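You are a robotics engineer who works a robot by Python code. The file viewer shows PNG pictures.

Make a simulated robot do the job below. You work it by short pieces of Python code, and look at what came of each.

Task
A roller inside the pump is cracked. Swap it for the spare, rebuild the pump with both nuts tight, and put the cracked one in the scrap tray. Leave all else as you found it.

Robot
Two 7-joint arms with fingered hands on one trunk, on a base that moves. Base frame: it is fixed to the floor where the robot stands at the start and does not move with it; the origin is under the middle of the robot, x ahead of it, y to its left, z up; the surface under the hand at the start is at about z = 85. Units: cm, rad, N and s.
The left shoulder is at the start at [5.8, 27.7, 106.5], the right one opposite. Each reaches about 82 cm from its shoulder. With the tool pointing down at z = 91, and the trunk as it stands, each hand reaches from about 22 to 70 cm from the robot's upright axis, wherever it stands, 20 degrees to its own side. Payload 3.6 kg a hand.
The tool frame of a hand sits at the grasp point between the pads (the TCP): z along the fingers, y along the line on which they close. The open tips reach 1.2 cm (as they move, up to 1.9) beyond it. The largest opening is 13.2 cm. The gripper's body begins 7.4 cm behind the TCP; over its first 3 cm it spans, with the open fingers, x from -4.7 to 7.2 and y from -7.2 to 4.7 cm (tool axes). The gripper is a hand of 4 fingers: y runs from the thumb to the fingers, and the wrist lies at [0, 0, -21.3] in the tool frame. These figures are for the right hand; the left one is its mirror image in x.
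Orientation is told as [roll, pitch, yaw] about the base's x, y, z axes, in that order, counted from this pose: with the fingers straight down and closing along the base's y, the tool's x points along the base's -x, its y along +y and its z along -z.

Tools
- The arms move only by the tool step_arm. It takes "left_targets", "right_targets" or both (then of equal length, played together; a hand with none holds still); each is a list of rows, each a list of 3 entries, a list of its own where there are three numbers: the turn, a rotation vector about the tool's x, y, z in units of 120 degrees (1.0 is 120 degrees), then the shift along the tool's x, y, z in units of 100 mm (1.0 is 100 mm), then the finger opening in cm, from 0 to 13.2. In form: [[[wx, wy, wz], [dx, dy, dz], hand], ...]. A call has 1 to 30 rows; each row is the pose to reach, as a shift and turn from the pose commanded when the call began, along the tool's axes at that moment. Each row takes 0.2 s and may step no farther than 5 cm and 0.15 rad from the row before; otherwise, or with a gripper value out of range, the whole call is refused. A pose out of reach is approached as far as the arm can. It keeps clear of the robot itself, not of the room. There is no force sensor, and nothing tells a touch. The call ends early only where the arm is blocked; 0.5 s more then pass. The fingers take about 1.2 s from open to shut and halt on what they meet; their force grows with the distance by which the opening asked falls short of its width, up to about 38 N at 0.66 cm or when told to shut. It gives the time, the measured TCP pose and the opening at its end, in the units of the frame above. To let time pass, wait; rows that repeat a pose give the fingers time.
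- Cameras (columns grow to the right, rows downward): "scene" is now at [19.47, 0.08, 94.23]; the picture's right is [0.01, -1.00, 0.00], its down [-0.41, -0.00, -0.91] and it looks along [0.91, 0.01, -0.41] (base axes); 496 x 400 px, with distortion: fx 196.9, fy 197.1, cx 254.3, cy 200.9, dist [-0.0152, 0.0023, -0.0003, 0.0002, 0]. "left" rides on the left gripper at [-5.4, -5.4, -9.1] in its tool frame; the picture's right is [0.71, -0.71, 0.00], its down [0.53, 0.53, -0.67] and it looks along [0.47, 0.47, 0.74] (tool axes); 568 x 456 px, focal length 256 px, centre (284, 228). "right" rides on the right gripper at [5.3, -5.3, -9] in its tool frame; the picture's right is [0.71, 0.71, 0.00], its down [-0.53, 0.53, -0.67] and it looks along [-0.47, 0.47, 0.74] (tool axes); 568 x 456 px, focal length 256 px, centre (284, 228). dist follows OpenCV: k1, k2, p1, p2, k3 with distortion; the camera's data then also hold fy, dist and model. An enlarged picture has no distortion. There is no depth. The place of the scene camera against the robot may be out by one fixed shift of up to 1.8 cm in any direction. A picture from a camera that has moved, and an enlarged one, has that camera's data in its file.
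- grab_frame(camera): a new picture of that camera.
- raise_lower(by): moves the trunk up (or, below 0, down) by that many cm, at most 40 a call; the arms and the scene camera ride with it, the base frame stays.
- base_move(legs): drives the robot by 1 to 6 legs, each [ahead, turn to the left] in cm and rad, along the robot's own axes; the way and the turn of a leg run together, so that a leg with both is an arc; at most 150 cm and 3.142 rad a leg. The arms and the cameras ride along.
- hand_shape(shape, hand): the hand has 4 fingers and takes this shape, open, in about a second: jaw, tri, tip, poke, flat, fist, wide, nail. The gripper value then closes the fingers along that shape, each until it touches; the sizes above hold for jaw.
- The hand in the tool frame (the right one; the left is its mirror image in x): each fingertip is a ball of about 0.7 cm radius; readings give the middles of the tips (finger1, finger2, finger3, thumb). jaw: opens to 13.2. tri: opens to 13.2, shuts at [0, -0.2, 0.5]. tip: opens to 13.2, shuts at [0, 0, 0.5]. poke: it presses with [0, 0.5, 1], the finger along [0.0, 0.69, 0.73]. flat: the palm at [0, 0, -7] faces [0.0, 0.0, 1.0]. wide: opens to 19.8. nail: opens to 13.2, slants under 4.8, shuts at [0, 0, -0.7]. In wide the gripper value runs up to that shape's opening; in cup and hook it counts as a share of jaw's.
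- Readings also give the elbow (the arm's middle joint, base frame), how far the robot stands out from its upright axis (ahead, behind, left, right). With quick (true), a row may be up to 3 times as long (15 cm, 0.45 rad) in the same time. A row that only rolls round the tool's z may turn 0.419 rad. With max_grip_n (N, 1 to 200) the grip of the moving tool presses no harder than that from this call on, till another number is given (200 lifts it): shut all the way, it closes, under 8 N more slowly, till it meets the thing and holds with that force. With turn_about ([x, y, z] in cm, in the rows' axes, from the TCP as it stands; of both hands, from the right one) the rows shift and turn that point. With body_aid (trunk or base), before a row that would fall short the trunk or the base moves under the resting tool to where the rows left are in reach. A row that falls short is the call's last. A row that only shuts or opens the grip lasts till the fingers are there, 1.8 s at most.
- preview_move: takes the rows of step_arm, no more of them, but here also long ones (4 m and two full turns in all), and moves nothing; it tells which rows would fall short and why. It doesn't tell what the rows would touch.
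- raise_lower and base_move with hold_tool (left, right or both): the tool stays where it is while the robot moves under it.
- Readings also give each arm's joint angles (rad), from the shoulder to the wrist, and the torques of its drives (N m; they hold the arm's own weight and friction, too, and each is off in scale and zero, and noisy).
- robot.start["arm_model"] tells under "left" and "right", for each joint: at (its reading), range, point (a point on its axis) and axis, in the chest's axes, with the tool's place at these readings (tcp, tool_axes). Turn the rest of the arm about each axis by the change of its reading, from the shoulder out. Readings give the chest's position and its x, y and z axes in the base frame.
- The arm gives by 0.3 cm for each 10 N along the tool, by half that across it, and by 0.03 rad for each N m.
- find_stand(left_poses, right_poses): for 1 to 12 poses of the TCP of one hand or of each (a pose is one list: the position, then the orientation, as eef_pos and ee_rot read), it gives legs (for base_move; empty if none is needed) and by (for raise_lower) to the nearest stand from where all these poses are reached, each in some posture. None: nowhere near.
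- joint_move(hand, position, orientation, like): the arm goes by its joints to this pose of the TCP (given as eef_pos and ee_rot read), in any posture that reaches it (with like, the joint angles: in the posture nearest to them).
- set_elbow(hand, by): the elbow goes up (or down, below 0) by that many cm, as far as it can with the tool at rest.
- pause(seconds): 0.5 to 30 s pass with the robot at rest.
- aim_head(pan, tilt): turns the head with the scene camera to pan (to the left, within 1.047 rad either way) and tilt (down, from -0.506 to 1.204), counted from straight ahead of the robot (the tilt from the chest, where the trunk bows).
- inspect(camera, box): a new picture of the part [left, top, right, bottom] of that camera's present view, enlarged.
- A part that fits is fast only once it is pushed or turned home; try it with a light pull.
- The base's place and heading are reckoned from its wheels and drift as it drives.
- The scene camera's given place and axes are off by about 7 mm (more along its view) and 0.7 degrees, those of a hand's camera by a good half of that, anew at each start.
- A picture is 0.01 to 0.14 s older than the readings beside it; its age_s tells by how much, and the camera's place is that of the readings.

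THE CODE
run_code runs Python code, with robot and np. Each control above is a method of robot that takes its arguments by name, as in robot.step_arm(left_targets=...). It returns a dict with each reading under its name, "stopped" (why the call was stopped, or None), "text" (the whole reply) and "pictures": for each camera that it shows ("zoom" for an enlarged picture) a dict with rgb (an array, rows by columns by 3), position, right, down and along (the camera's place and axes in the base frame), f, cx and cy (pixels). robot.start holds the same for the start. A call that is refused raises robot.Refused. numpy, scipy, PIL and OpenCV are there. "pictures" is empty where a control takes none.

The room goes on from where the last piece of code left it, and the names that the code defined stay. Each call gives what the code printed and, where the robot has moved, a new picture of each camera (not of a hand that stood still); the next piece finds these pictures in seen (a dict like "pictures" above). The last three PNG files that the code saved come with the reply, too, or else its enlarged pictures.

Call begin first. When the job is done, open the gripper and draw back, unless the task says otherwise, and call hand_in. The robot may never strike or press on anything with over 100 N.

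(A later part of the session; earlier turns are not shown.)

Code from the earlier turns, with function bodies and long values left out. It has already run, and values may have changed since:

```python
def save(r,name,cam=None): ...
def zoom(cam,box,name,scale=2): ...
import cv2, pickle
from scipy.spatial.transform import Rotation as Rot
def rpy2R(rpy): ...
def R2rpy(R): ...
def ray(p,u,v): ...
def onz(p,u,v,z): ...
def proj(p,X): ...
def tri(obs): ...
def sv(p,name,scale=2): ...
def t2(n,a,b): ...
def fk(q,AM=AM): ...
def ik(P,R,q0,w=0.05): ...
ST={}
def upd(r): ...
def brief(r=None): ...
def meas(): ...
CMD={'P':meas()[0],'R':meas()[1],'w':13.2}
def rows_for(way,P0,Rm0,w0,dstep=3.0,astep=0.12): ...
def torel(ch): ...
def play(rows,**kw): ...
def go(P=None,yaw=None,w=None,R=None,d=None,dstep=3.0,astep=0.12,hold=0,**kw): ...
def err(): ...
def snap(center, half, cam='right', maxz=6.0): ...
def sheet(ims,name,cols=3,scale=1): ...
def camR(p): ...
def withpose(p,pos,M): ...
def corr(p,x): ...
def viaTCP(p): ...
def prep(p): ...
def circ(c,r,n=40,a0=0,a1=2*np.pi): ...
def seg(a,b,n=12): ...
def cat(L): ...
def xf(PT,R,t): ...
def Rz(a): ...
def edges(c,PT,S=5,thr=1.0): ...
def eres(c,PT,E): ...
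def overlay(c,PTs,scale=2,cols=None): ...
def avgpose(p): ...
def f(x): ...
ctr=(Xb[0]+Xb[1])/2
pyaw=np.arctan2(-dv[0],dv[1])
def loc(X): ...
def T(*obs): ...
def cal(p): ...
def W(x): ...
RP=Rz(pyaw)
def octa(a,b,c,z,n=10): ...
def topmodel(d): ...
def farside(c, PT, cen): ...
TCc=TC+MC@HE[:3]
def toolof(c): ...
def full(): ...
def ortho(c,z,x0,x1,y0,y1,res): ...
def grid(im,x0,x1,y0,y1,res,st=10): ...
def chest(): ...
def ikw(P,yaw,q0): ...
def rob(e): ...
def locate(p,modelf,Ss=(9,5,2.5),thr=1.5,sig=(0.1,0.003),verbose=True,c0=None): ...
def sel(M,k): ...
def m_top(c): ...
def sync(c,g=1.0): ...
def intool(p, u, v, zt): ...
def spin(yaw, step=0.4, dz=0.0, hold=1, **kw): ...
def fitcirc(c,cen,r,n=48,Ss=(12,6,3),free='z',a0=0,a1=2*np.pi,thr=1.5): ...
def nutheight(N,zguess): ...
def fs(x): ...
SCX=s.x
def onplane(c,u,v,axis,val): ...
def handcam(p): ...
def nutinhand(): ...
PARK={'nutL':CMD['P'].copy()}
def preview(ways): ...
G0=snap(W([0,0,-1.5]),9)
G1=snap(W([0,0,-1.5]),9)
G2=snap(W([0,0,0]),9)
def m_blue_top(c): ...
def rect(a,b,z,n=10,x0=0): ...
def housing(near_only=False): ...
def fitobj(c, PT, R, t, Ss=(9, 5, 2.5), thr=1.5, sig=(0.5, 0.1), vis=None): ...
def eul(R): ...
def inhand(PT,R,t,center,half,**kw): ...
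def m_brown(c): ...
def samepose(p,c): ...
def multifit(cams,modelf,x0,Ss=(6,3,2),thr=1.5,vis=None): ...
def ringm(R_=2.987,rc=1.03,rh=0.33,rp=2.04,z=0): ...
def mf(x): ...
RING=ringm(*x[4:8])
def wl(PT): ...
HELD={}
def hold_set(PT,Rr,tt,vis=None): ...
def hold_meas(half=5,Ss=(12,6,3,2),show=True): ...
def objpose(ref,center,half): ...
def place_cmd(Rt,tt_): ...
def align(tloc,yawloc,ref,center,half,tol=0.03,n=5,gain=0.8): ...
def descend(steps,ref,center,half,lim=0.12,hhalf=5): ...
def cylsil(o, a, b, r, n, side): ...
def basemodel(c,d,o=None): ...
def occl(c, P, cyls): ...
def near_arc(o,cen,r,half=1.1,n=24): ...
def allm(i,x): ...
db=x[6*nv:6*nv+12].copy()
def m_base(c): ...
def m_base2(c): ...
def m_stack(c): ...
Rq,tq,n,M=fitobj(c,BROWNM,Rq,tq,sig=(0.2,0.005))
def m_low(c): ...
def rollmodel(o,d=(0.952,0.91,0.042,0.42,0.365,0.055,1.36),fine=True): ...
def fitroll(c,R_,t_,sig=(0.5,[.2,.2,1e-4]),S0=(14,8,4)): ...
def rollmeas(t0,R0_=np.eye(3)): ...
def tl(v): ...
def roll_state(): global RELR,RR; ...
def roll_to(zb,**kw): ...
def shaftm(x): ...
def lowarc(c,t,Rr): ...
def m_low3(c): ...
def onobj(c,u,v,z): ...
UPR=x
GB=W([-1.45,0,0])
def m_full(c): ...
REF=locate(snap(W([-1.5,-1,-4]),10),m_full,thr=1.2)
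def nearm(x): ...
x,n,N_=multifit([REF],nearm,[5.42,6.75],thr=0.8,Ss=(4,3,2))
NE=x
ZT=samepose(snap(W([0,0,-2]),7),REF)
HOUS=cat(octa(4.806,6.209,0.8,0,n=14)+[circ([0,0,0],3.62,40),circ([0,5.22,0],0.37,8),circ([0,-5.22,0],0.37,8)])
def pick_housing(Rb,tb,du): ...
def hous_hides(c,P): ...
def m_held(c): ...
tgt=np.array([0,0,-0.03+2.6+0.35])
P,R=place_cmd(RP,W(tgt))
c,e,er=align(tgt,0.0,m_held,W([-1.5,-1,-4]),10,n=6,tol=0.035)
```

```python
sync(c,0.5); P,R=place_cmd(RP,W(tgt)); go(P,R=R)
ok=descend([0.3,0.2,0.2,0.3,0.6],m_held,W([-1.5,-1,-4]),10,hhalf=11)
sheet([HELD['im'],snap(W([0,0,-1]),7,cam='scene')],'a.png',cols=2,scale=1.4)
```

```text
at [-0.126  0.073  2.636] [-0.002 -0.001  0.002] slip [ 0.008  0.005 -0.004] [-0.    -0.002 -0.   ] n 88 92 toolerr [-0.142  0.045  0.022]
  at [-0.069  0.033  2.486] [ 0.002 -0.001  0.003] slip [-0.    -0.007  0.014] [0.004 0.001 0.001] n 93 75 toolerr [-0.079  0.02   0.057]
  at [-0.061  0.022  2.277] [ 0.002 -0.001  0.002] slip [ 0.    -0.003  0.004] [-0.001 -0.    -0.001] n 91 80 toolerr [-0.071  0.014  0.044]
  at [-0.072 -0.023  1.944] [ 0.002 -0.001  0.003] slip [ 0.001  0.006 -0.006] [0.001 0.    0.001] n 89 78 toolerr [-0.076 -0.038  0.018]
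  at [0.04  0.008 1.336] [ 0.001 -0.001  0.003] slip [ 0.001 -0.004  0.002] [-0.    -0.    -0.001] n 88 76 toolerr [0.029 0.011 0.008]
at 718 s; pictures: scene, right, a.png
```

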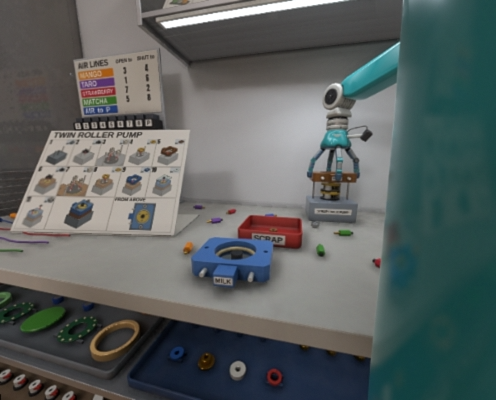

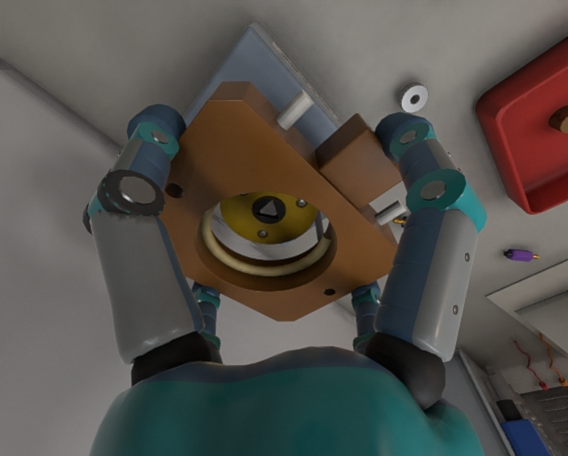

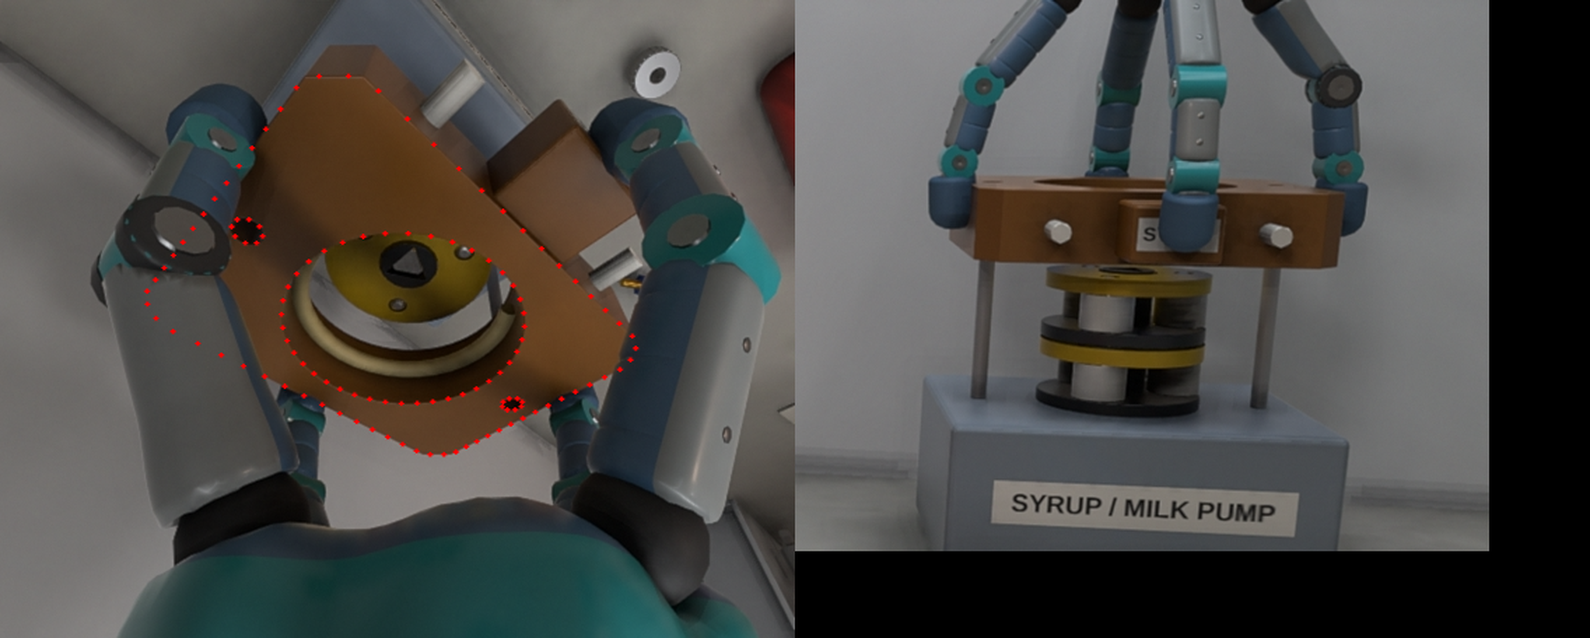

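```python
ok=descend([0.7,0.7,0.7,0.7,0.8,0.8,0.7,0.5,0.28],m_held,W([-1.5,-1,-4]),11,hhalf=11)
sheet([HELD['im'],snap(W([0,0,-3]),7,cam='scene')],'a.png',cols=2,scale=1.4)
```

```text
at [-0.089  0.03   0.608] [-0.002 -0.002  0.001] slip [0.008 0.001 0.003] [-0.001 -0.001  0.   ] n 92 95 toolerr [-0.11   0.018 -0.024]
  at [-0.033  0.061 -0.085] [-0.004 -0.002  0.001] slip [-0.002 -0.002 -0.007] [ 0.001  0.001 -0.001] n 90 90 toolerr [-0.057  0.054 -0.01 ]
  at [ 0.067  0.052 -0.959] [ 0.005 -0.003  0.003] slip [-0.001 -0.006 -0.003] [-0. -0. -0.] n 80 75 toolerr [ 0.045  0.066 -0.183]
  at [ 0.022  0.01  -1.645] [-0.001 -0.003  0.009] slip [ 0.006  0.02  -0.015] [ 0.    -0.001 -0.001] n 80 110 toolerr [ 0.002 -0.013 -0.152]
  at [ 0.011  0.075 -2.376] [-0.     0.001 -0.002] slip [-0.005 -0.02   0.02 ] [-0.001  0.002 -0.001] n 86 119 toolerr [-0.016  0.083 -0.099]
  at [ 0.004  0.036 -3.215] [-0.001 -0.004  0.006] slip [ 0.001  0.011 -0.002] [-0.001 -0.002  0.001] n 76 126 toolerr [-0.015  0.024 -0.142]
  at [-0.005  0.003 -3.78 ] [ 0.    -0.005  0.005] slip [-0.002 -0.011  0.002] [-0.    -0.001 -0.001] n 69 112 toolerr [-0.019  0.001 -0.008]
  at [-0.012  0.006 -4.327] [-0.003 -0.002  0.001] slip [0.003 0.    0.005] [ 0. -0. -0.] n 65 103 toolerr [-0.031  0.007 -0.055]
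  at [-0.01   0.101 -4.531] [ 0.001 -0.004  0.   ] slip [0.001 0.003 0.003] [ 0.    -0.003 -0.   ] n 62 117 toolerr [-0.044  0.102  0.018]
at 736 s; pictures: scene, right, a.png
```

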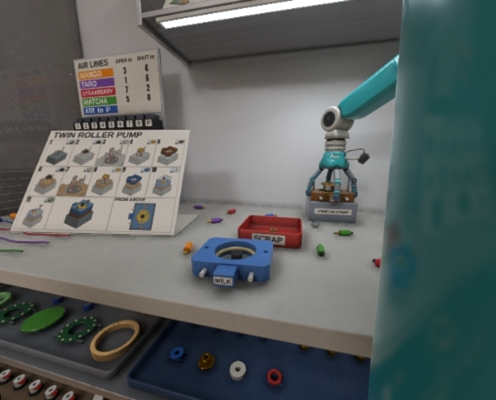

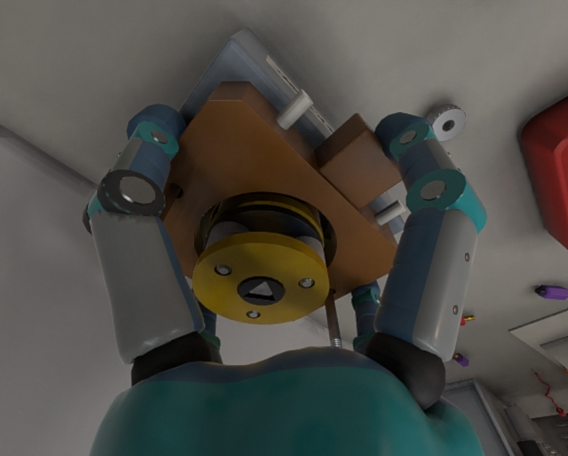

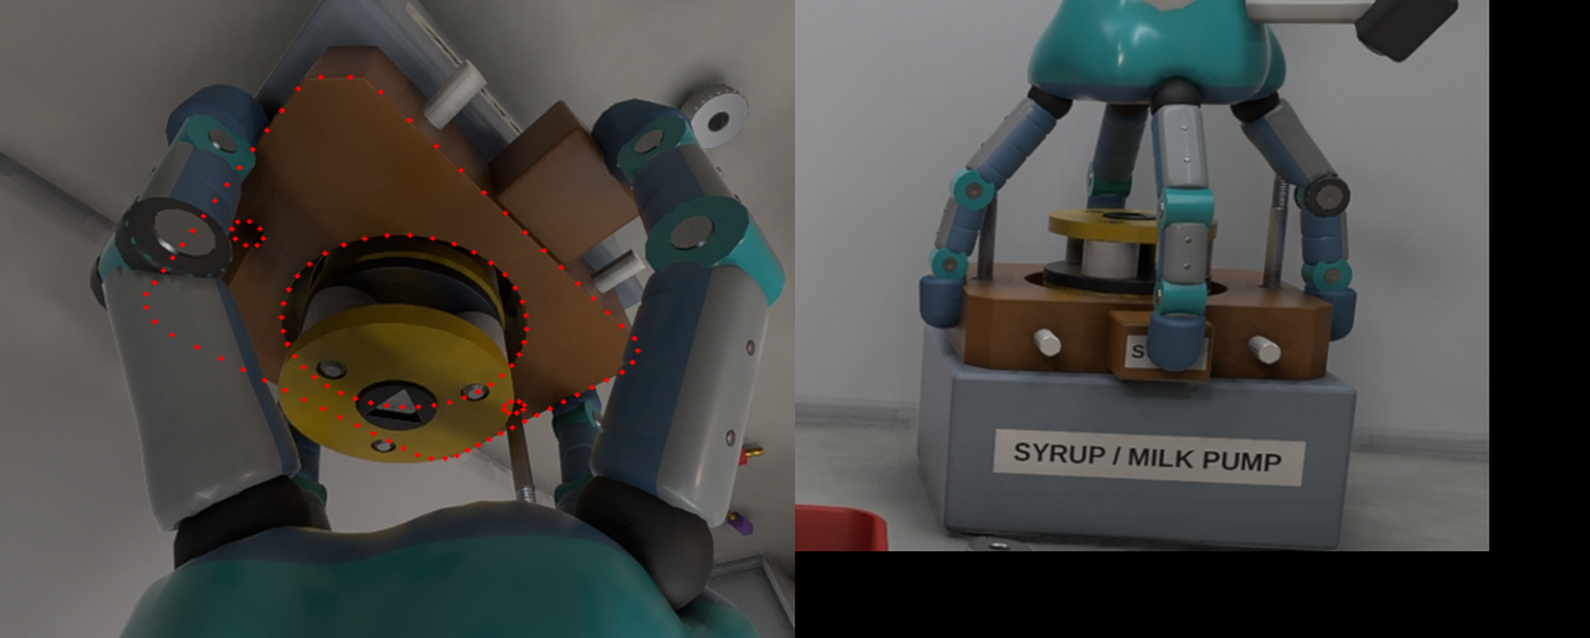

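```python
go(d=[0,0,-0.04]); go(w=13.2,hold=2)
go(d=[0,0,2.2],dstep=0.4); go([GB[0],GB[1],100.7],dstep=0.8,hold=2)
def studs(c):
    o=loc(c['position']);L=[]
    for s_ in (-1,1):
        S_=np.array([0,s_*5.227,0]); sd=np.cross(S_-o,[0,0,1])
        for k in (-1,1): L.append(cylsil(o,S_+[0,0,-4.2],S_+[0,0,-0.4],db[3],14,k*sd))
    return wl(cat(L))
BR=np.zeros(3)
def m_br(c):
    M=cat([wl(xf(HOUS,Rz(BR[2]),np.array([BR[0],BR[1],-4.54]))),studs(c),nearm(NE)])
    return cat([sel(M,~occl(c,M[0],[(ctr,3.05,ctr[2]-4.5,ctr[2]-1.95)])),wl(xf(RING,Rz(UPR[3]),np.array([UPR[0],UPR[1],-2.03])))])
p=snap(W([-1.0,-0.5,-3.5]),9)
for it in range(3):
    c=locate(p,m_br,thr=1.2)
    Rr,tt,n,M=fitobj(c,HOUS,RP@Rz(BR[2]),W([BR[0],BR[1],-4.54]),sig=(np.array([.2,.2,1e-3]),np.array([1e-4,1e-4,.05])),Ss=(4,2.5)); BR=np.r_[loc(tt)[:2],eul(Rr)[2]]; print(BR,n)
sync(c,0.7)
im=overlay(c,[c['M'],wl(cat([circ([0,5.227,-0.03],0.2,12),circ([0,-5.227,-0.03],0.2,12)]))],1.5)
pick_housing(Rq,tq-[0,0,2.6],1.25)
sheet([im,cv2.resize(HELD['im'],None,fx=1.5,fy=1.5)],'a.png',cols=2)
```

```text
locate: inl 178/308 med 0.37 tool [ 81.817  -8.718 100.661] [ 0.    -0.007  0.143] d [-0.071  0.093 -0.039] corr [-0.021 -0.002 -0.023]
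[-0.024  0.037  0.005] 78
  locate: inl 229/309 med 0.25 tool [ 81.82   -8.725 100.674] [ 0.002 -0.005  0.144] d [-0.068  0.085 -0.026] corr [-0.052  0.004 -0.035]
[-0.03   0.042  0.005] 83
  locate: inl 231/309 med 0.23 tool [ 81.822  -8.726 100.676] [ 0.002 -0.005  0.144] d [-0.067  0.084 -0.024] corr [-0.061  0.008 -0.036]
[-0.033  0.044  0.005] 84
[46.407  8.514 87.938] [ 0.004 -0.01   0.022] 108
rel [ 1.331 -0.085 -1.335] [ 0.005 -0.008  0.02 ] 97
rel [ 1.23  -0.076  0.44 ] [ 0.006 -0.006  0.016] 92
rel [ 1.181 -0.019  0.506] [ 0.006 -0.007  0.022] 91
rel [ 1.296 -0.013  0.402] [ 0.007 -0.006  0.02 ] 91
11.79 [[6.21, -0.05, 0.6], [-0.09, 6.61, 0.5], [-6.52, 0.0, 0.53], [0.0, -6.59, 0.46]]
  in hand: moved [-0.042  0.002  0.011] [-0.002 -0.003 -0.002] n 91
  in hand: moved [-0.001  0.007 -0.014] [-0.001 -0.003  0.001] n 96
[-1.256  0.003 -0.399] [ 0.004 -0.012  0.158]
at 754 s; pictures: scene, right, a.png
```

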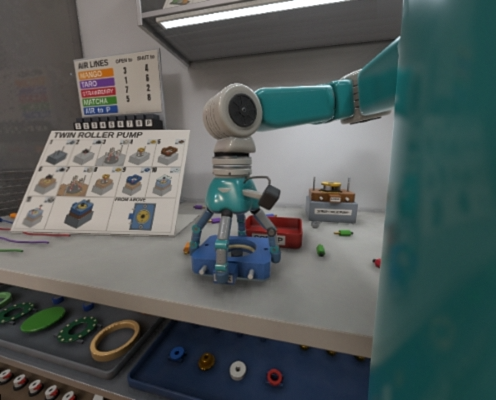

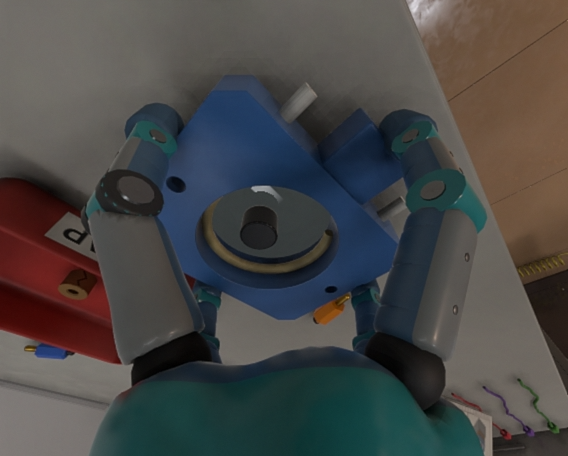

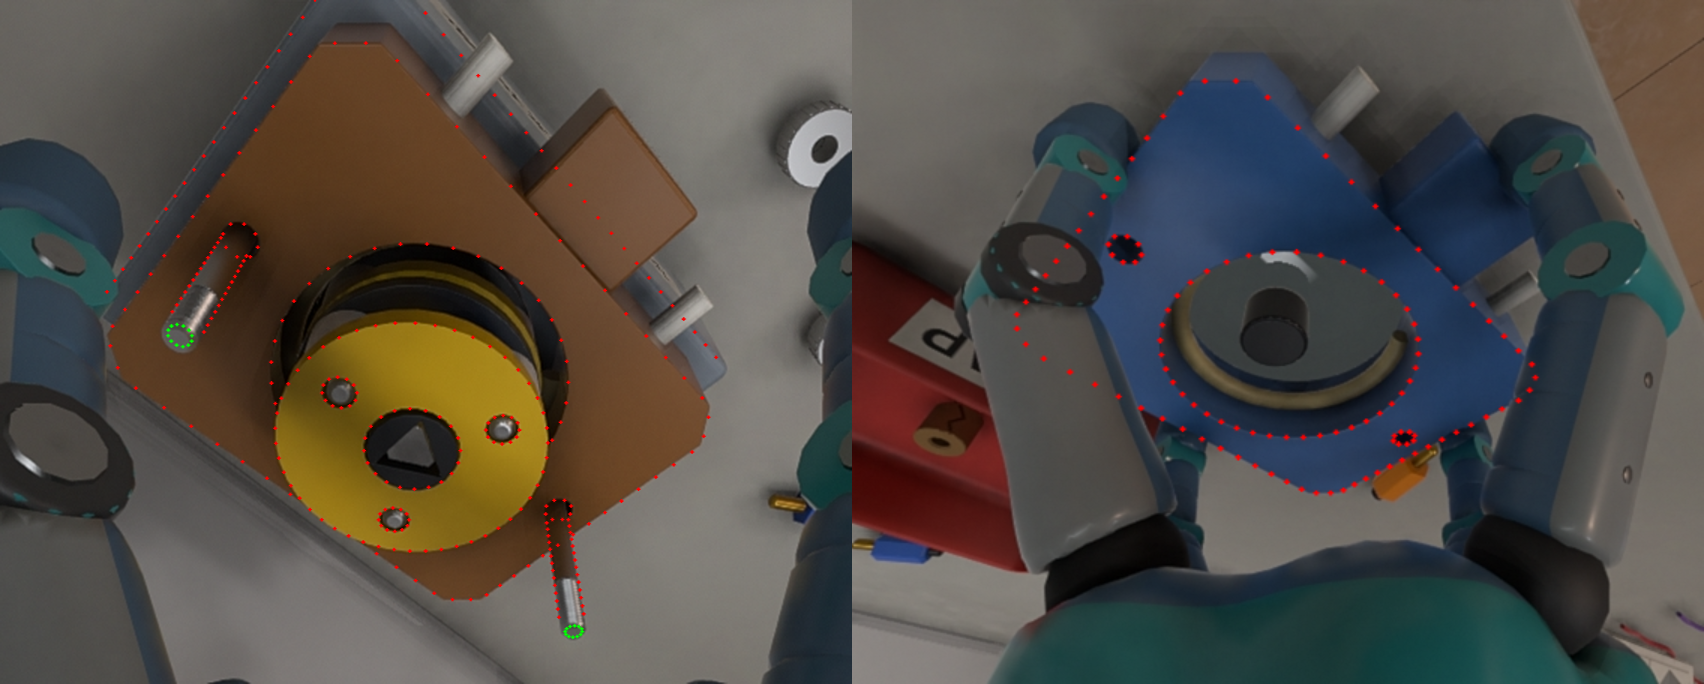

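```python
def m_held2(c):
    M=m_br(c); return sel(M,~hous_hides(c,M[0]))
go(d=[0,0,3],dstep=0.6); go(d=[0,0,7],dstep=1.5); go([70,3,102.5],dstep=2)
tgt=np.array([0,0,-0.03+2.6+0.35])
P,R=place_cmd(RP,W(tgt)); go(P+[0,0,1.5],R=R,dstep=2); go(P,R=R,dstep=0.4,hold=2); hold_meas(11)
c,e,er=align(tgt,0.0,m_held2,W([-1.5,-1,-4]),10,n=5,tol=0.045,gain=0.6); print(len(c['M'][0]))
im=overlay(c,c['M'],1)
assert np.linalg.norm(e[:2])<0.1
ok=descend([0.3,0.2,0.2,0.3,0.6],m_held2,W([-1.5,-1,-4]),10,hhalf=11)
sheet([im,HELD['im'],snap(W([0,0,-1]),7,cam='scene')],'a.png',cols=3)
```

```text
in hand: moved [-0.01   0.012 -0.025] [-0.001  0.002 -0.002] n 95
  align 0 err [ 0.03  -0.019 -0.158] [ 0.002 -0.001 -0.001] inl 78
  align 1 err [-0.019  0.019  0.002] [ 0.001 -0.001 -0.001] inl 78
118
  at [0.011 0.016 2.636] [ 0.005 -0.001 -0.001] slip [-0.004  0.002 -0.011] [0.003 0.    0.   ] n 94 80 toolerr [0.013 0.018 0.026]
  at [-0.017  0.056  2.403] [ 0.003 -0.002 -0.002] slip [0.003 0.001 0.006] [-0.002 -0.001 -0.   ] n 98 83 toolerr [-0.024  0.054 -0.013]
  at [-0.034  0.008  2.233] [ 0.002 -0.001 -0.001] slip [-0.    -0.002  0.006] [-0.001  0.     0.   ] n 99 80 toolerr [-0.033  0.004  0.011]
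  at [-0.005 -0.037  1.958] [ 0.004 -0.    -0.003] slip [-0.001  0.001 -0.008] [ 0.002  0.    -0.   ] n 96 81 toolerr [ 0.002 -0.036  0.045]
  at [0.084 0.065 1.354] [ 0.005 -0.001 -0.002] slip [-0.003 -0.001 -0.01 ] [0.002 0.    0.001] n 96 84 toolerr [0.08  0.078 0.051]
at 773 s; pictures: scene, right, a.png
```

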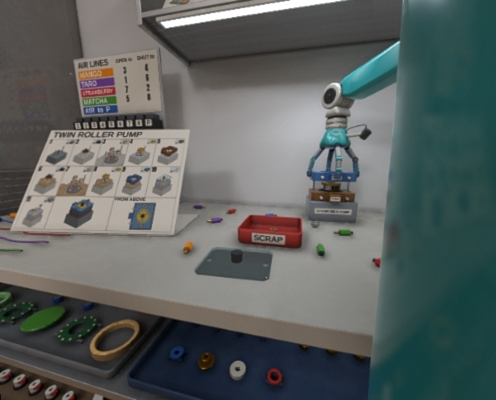

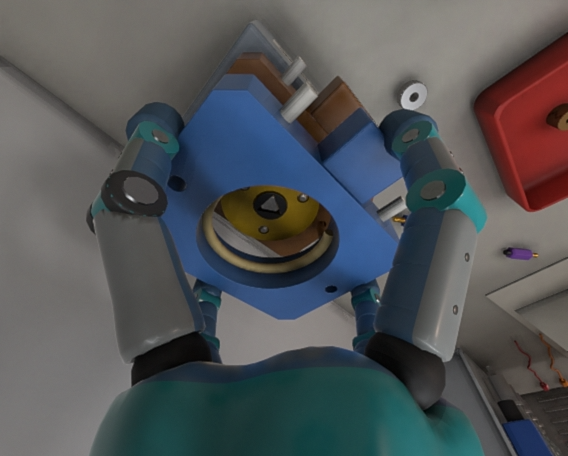

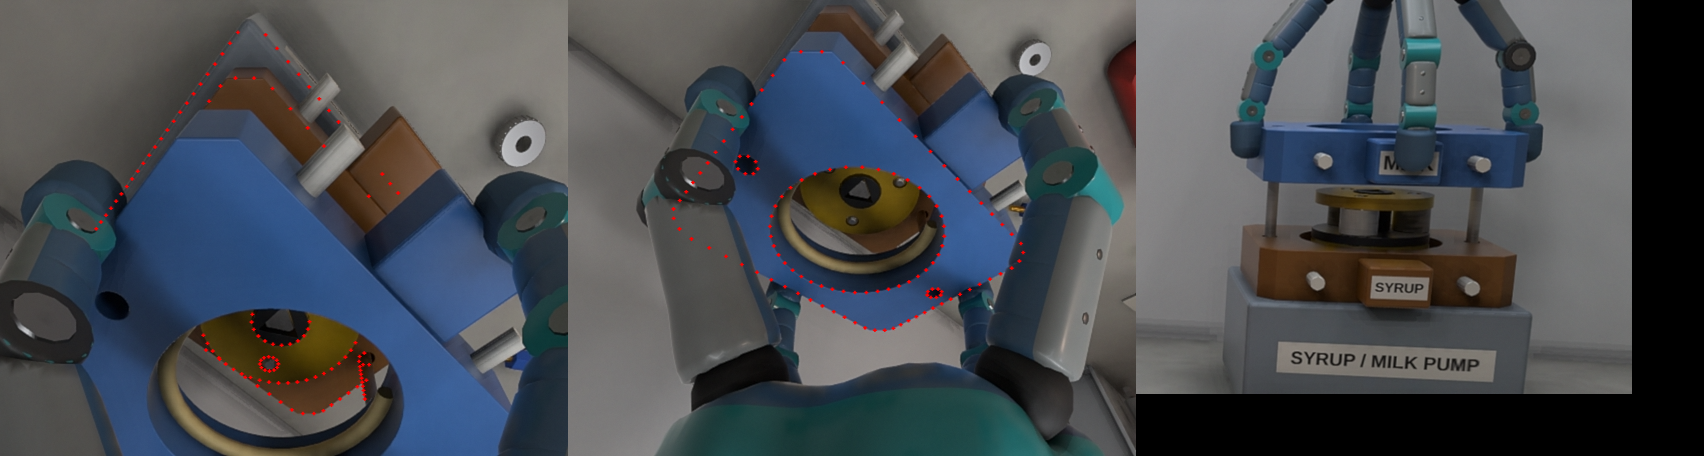

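```python
ok=descend([0.7,0.7,0.7,0.6,0.35,0.25],m_held2,W([-1.5,-1,-4]),11,hhalf=11)
a=snap(W([0,0,-3]),7,cam='scene')
if ok:
    go(w=13.2,hold=2); go(d=[0,0,2.2],dstep=0.4); go([83.3,-8.6,101.4],yaw=-0.646,dstep=0.8,hold=2)
    BL=np.zeros(3)
    def m_bl(c):
        o=loc(c['position']);L=[]
        for s_ in (-1,1):
            S_=np.array([0,s_*5.227,0]); sd=np.cross(S_-o,[0,0,1])
            for k in (-1,1): L.append(cylsil(o,S_+[0,0,-1.7],S_+[0,0,-0.4],db[3],10,k*sd))
        return wl(cat([xf(HOUS,Rz(BL[2]),np.array([BL[0],BL[1],-1.945])),xf(RING,Rz(UPR[3]),np.array([UPR[0],UPR[1],-2.03]))]+L))
    p=snap(W([-0.5,0,-2]),8)
    c=locate(p,m_bl,thr=1.2)
    Rr,tt,n,M=fitobj(c,RING,RP,W([0,0,-2.03])); print('ring',loc(tt),eul(Rr),n)
    Rr,tt,n,M=fitobj(c,HOUS,RP,W([0,0,-1.945])); print('blue',loc(tt),eul(Rr),n)
    sheet([overlay(c,[c['M'],wl(cat([circ([0,5.227,-0.03],0.2,12),circ([0,-5.227,-0.03],0.2,12)]))],1.5),cv2.resize(snap(W([0,0,-4]),7,cam='scene')['rgb'],None,fx=1.7,fy=1.7)],'a.png',cols=2)
else: sheet([HELD['im'],a],'a.png',cols=2,scale=1.4)
```

```text
at [-0.006  0.004  0.692] [ 0.003 -0.004 -0.004] slip [0.009 0.    0.   ] [ 0.001 -0.001  0.   ] n 96 95 toolerr [-0.01   0.006  0.085]
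  at [ 0.051  0.057 -0.122] [-0.    -0.001 -0.005] slip [-0.005  0.002 -0.005] [-0.004  0.001 -0.   ] n 90 88 toolerr [ 0.044  0.066 -0.021]
  at [-0.007  0.029 -0.878] [ 0.001 -0.001 -0.001] slip [ 0.012 -0.001 -0.004] [ 0.001 -0.001  0.002] n 89 89 toolerr [-0.022  0.028 -0.071]
  at [-0.006  0.043 -1.373] [-0.002 -0.001 -0.   ] slip [0.007 0.005 0.01 ] [-0.002 -0.     0.   ] n 92 108 toolerr [-0.029  0.035  0.024]
  at [ 0.004  0.046 -1.735] [-0.    -0.001 -0.   ] slip [-0.001 -0.003 -0.011] [0.002 0.001 0.   ] n 93 114 toolerr [-0.019  0.043  0.023]
  at [ 0.005  0.023 -1.994] [-0.001 -0.003  0.001] slip [ 0.004 -0.001  0.006] [-0.001 -0.001  0.   ] n 93 116 toolerr [-0.018  0.02   0.006]
  locate: inl 169/264 med 0.37 tool [ 83.209  -8.676 101.543] [-0.007  0.003 -0.656] d [-0.091 -0.076  0.143] corr [ 0.06  -0.047  0.046]
ring [ 0.017 -0.02  -2.02 ] [-0.    -0.004  0.008] 104
blue [-0.027 -0.002 -1.943] [ 0.    -0.002 -0.   ] 109
at 790 s; pictures: scene, right, a.png
```

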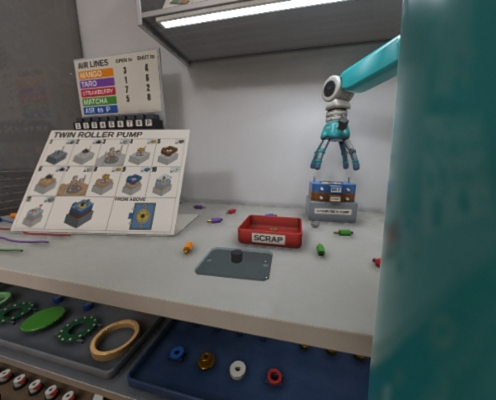

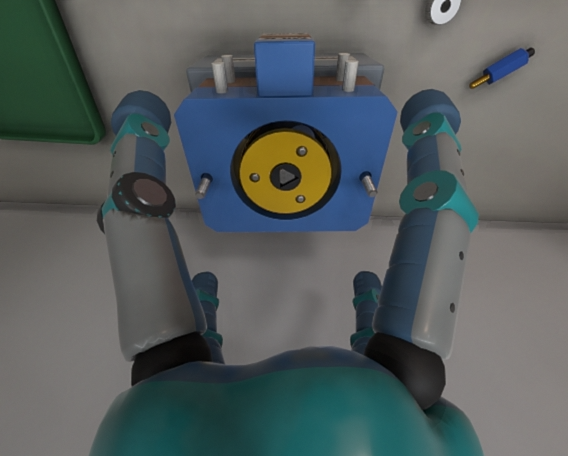

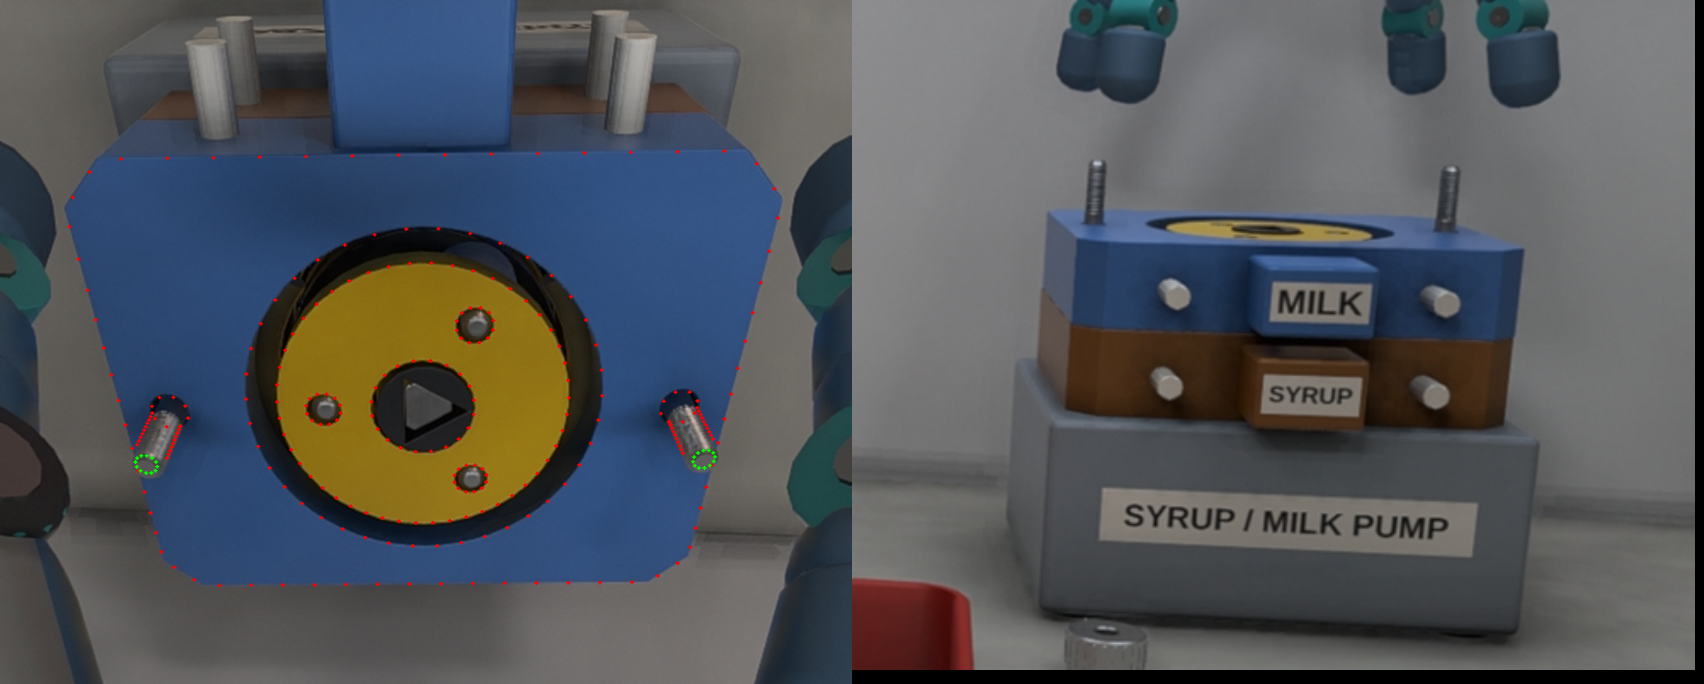

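```python
BL=np.array([-0.027,-0.002,0]); UPR=np.array([0.017,-0.02,-2.03,0.008])
c=locate(p,m_bl,thr=1.2); sync(c,0.7)
TZ=[samepose(snap(W([0,s_*5.227,-0.8]),2),c) for s_ in (1,-1)]
for z,s_ in zip(TZ,(1,-1)):
    x,n=fitcirc(z,W([0,s_*5.227,-0.03]),0.19,n=20,Ss=(7,4,2),free='xyr'); print('stud',loc(x[:3]),x[3],n)
def lidmodel(o):
    L=[]
    for top,bot in zip(octa(4.806,6.209,0.8,0,n=16),octa(4.806,6.209,0.8,-0.52,n=16)):
        nrm=np.cross(top[1][0],[0,0,1]); nrm*=np.sign(top[0][0]@nrm); f_=(o-top[0][0])@nrm
        L.append(bot if f_>0 else top)
    a=np.arctan2(o[1],o[0])
    return cat(L+[circ([0,0,1.34],1.04,14,a+np.pi-1.3,a+np.pi+1.3),circ([0,0,0],1.04,10,a-0.8,a+0.8)])
Pl=PARK['lid']
go([70,3,102.5],dstep=2.5); go([Pl[0],Pl[1],96],dstep=2.5); go([Pl[0],Pl[1],91],dstep=1.5,hold=2)
t0=np.array([Pl[0],Pl[1]-0.2,85.45]); o=RP.T@(CMD['P']+CMD['R']@TCc-t0)
Rr,tt,n,im=inhand(lidmodel(o),RP,t0,t0,9,Ss=(16,8,4,2.5),thr=1.0); print(tt,eul(Rr),n)
yl=Rot.from_matrix(Rr).as_euler('xyz')[2]
go([tt[0],tt[1],tt[2]+1.4+2],yaw=yl-np.pi/4,w=3.4,hold=3)
o=Rr.T@(CMD['P']+CMD['R']@TCc-tt); Rr,tt,n,im1=inhand(lidmodel(o),Rr,tt,tt,9,Ss=(10,5,2.5),thr=1.0); print(tt,eul(Rr),n)
for k in range(3):
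    yl=Rot.from_matrix(Rr).as_euler('xyz')[2]; g=np.array([tt[0],tt[1],tt[2]+1.4])
    if k and np.linalg.norm(g-CMD['P'])<0.07: break
    go(g,yaw=yl-np.pi/4,dstep=0.5,hold=2)
    o=Rr.T@(CMD['P']+CMD['R']@TCc-tt); Rr,tt,n,im2=inhand(lidmodel(o),Rr,tt,tt,9,Ss=(10,5,2.5),thr=1.0); print(tt-CMD['P'],eul(Rr),n)
sheet([im,im1,im2],'a.png')
```

```text
locate: inl 214/264 med 0.22 tool [ 83.217  -8.674 101.544] [-0.009  0.004 -0.656] d [-0.083 -0.074  0.144] corr [ 0.063 -0.011  0.051]
stud [ 0.101  5.255 -0.03 ] 0.19996277696317497 18
stud [ 0.025 -5.225 -0.03 ] 0.19533098059535248 4
[47.644  8.812 84.971] [-0.001  0.027  0.001] 50
[47.636  8.75  84.984] [0.015 0.036 0.007] 40
[-0.194 -0.01  -1.336] [ 0.003  0.003 -0.003] 48
[-0.136 -0.02  -1.348] [ 0.004  0.009 -0.003] 45
[ 0.035 -0.057 -1.379] [ 0.003  0.007 -0.002] 47
at 801 s; pictures: scene, right, a.png
```

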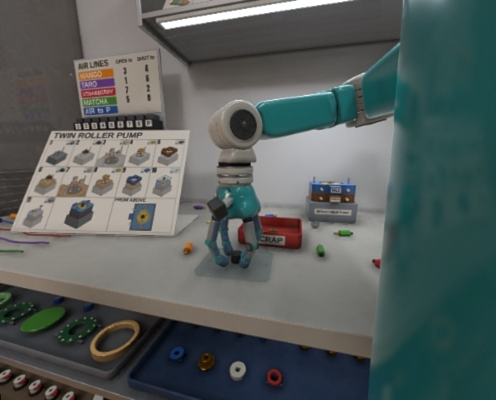

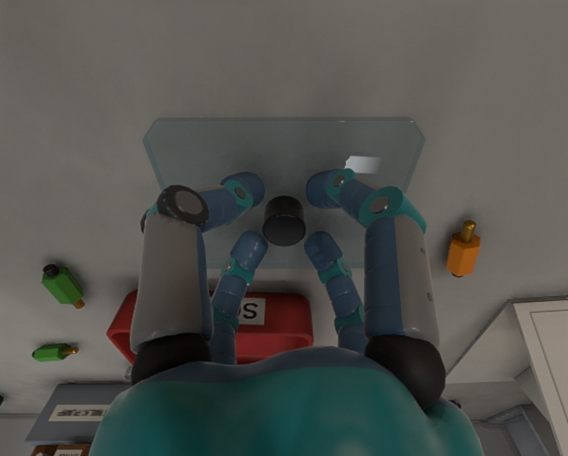

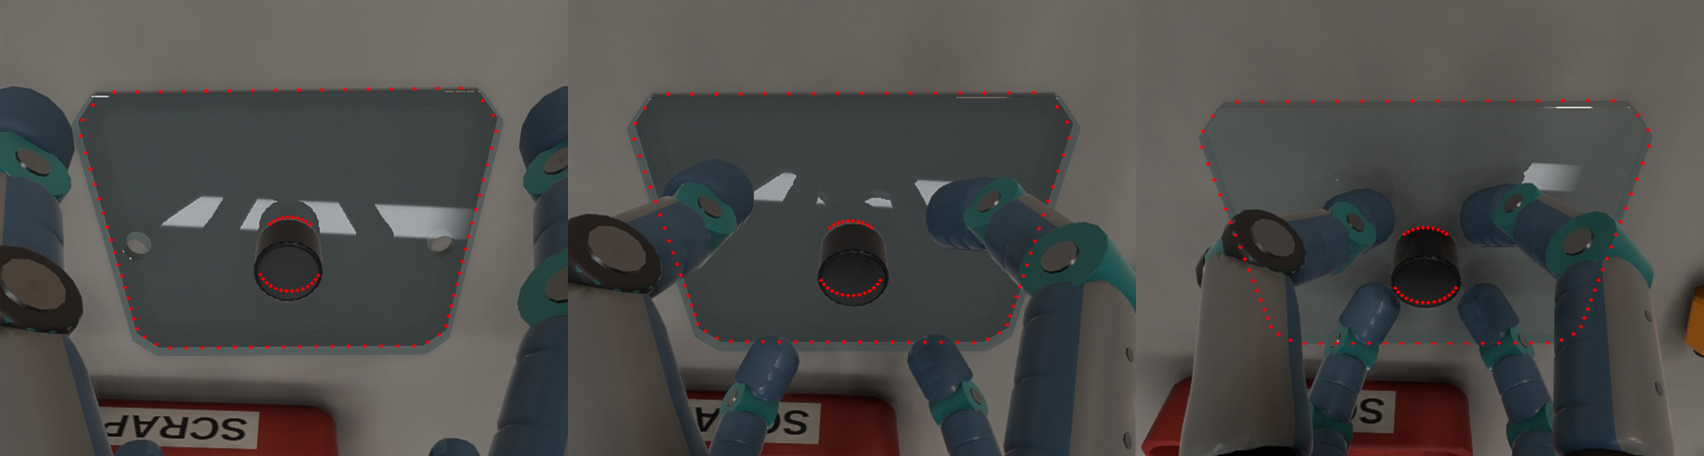

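```python
import inspect as _i
r=go(w=0,max_grip_n=7,hold=1)
print(ST['right_width'],meas()[0])
go(d=[0,0,0.6],dstep=0.3,hold=1)
go(d=[0,0,5],dstep=1.0,hold=2)
print(ST['right_width'],meas()[0],err())
p=snap(CMD['P']+[0,0,-1.4],9)
sv(p['rgb'],'a.png') if True else None
```

```text
1.81 [47.18  8.87 86.88]
1.87 [47.23  8.64 92.09] (array([-0.075, -0.079, -0.01 ]), array([-0.005, -0.003,  0.003]))
at 805 s; pictures: scene, right, a.png
```

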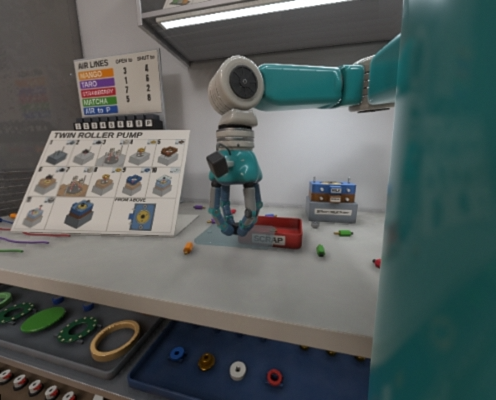

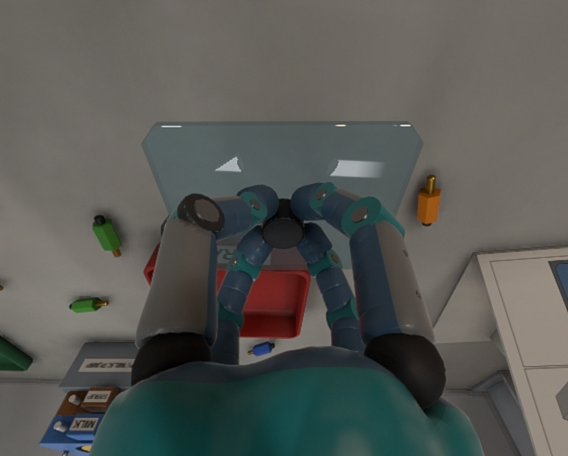

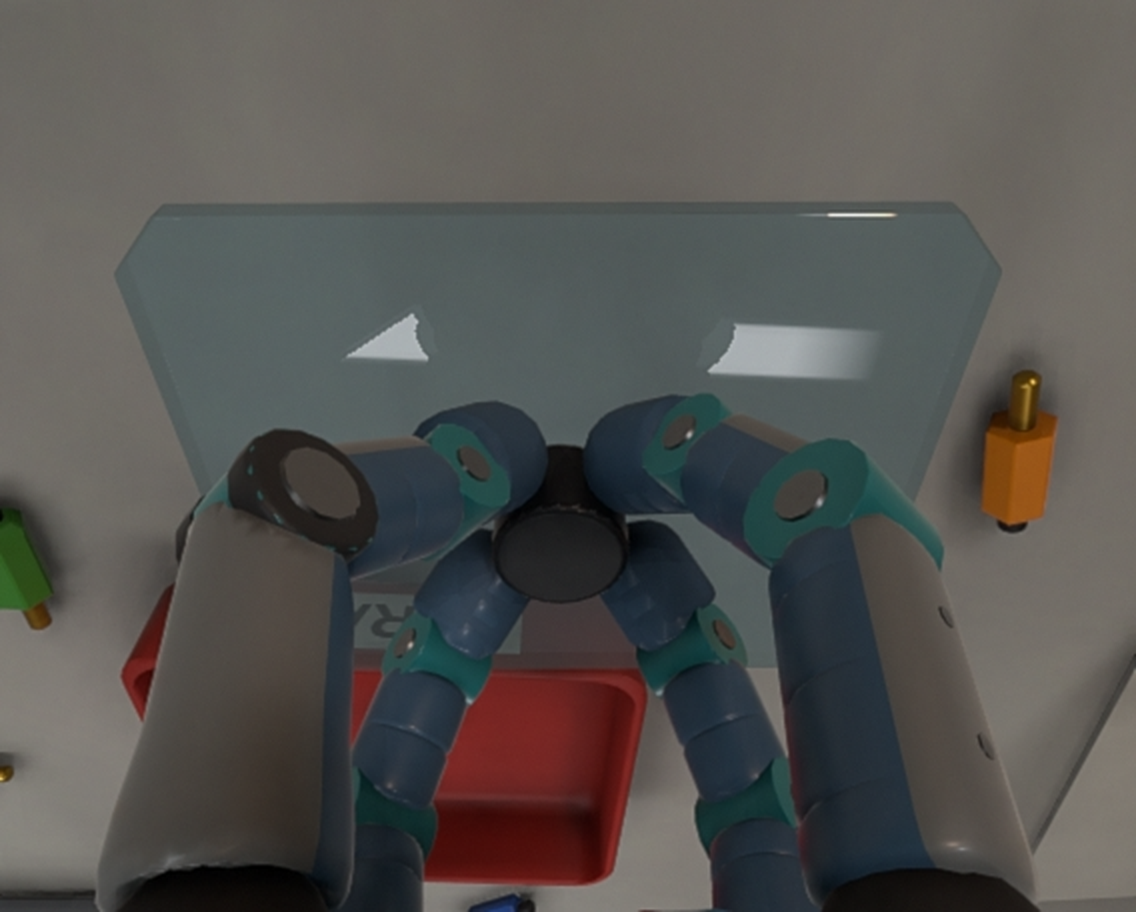

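```python
prep(p); c=handcam(p)
R0=RP.copy(); t0=CMD['P']+np.array([0,0,-1.45])
o=R0.T@(c['position']-t0)
PT=lidmodel(o)
for k in range(3):
    R0,t0,n,M=fitobj(c,PT,R0,t0,Ss=(14,8,4,2) if k==0 else (5,3,2),thr=1.0)
    print(t0-CMD['P'],eul(R0),n,len(M[0]))
sv(overlay(c,M,1.4),'a.png')
```

```text
[ 0.209 -0.176 -1.316] [0.027 0.004 0.006] 45 96
[ 0.209 -0.178 -1.313] [0.029 0.004 0.006] 44 96
[ 0.209 -0.178 -1.313] [0.029 0.004 0.007] 44 96
at 805 s; pictures: a.png
```

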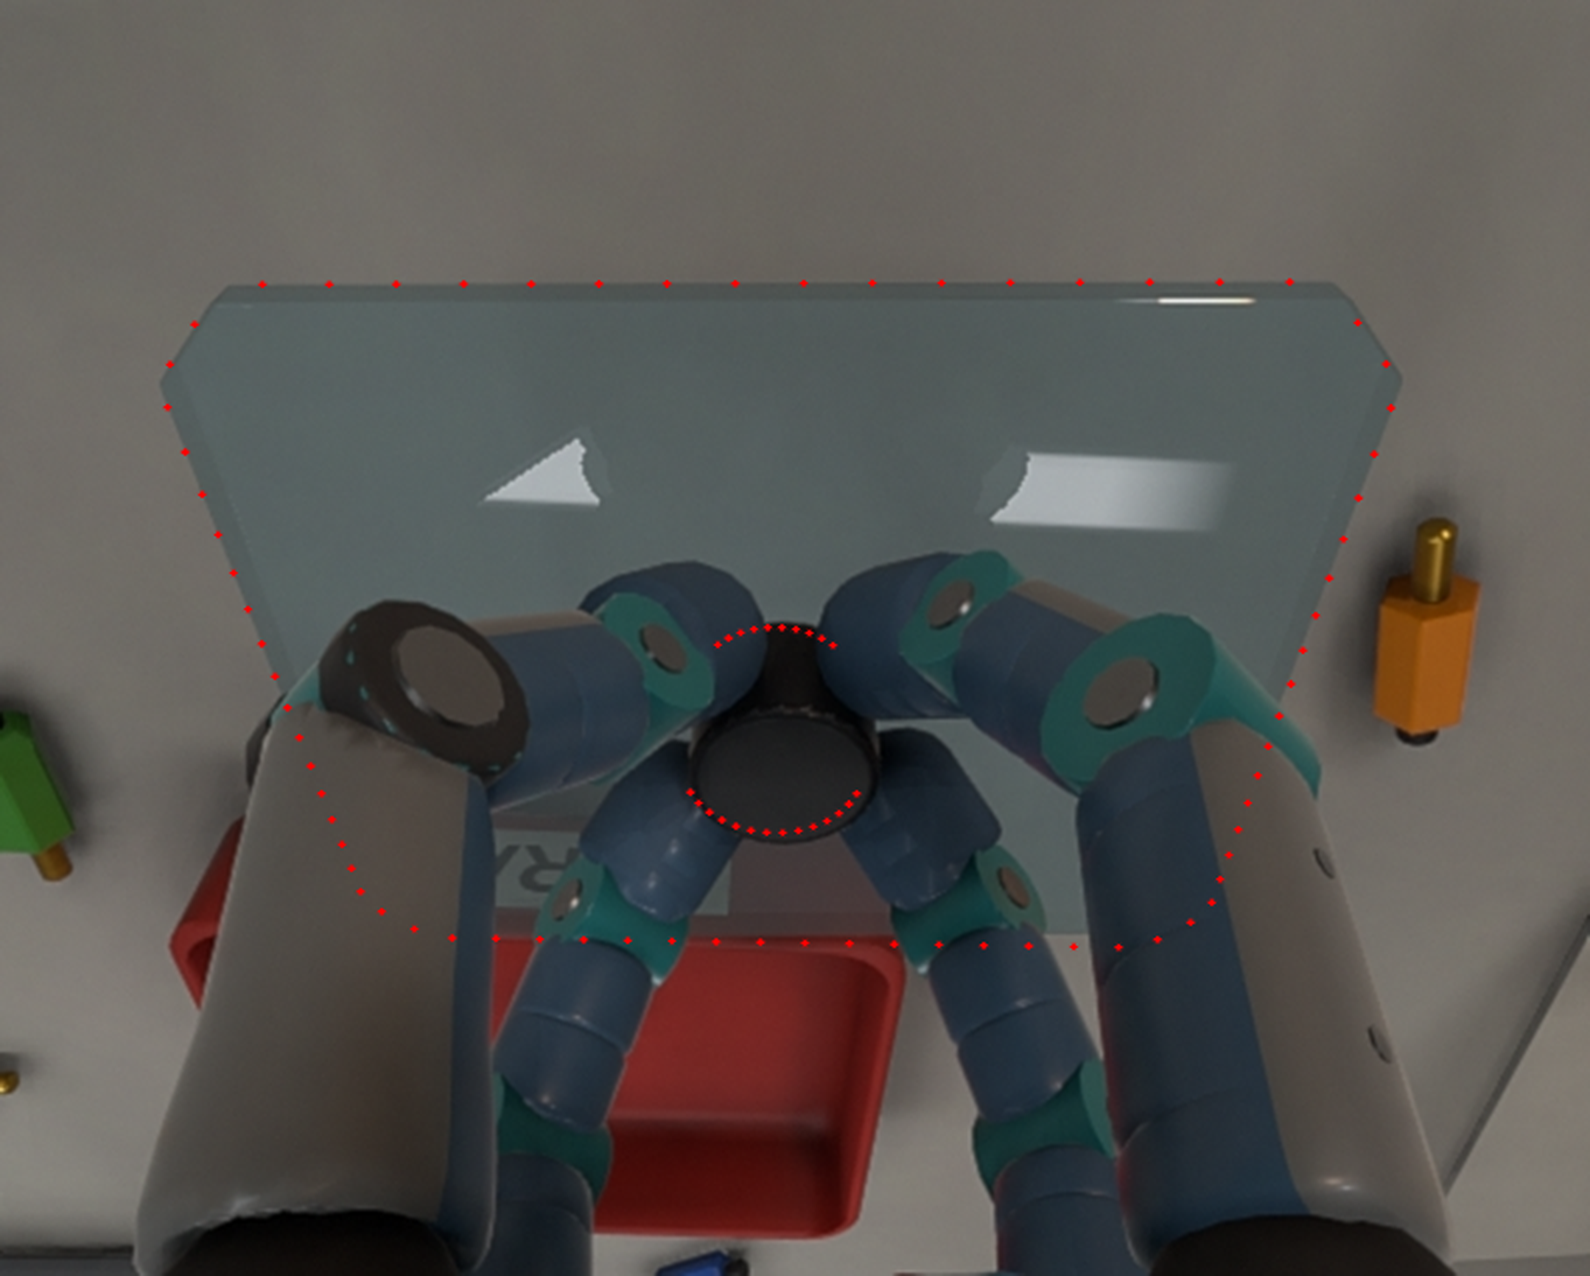

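```python
LNOW=p
for g in (G0,G1,G2,p): print(g['f'],g['cx'],g['cy'],g['rgb'].shape, R2rpy(g['R']))
def stretch(im,lo=0,hi=160): return np.clip((im.astype(float)-lo)*255/(hi-lo),0,255).astype(np.uint8)
sv(stretch(G1['rgb']),'a.png'); sv(stretch(G2['rgb']),'b.png')
```

```text
403.3 287.2 274.5 (456, 568, 3) [3.111 0.009 2.644]
402.2 287.9 274.4 (456, 568, 3) [3.111 0.007 2.644]
437.3 284.0 310.1 (456, 568, 3) [3.116 0.012 2.646]
401.9 281.6 268.9 (456, 568, 3) [3.116 0.012 2.641]
at 805 s; pictures: a.png, b.png
```

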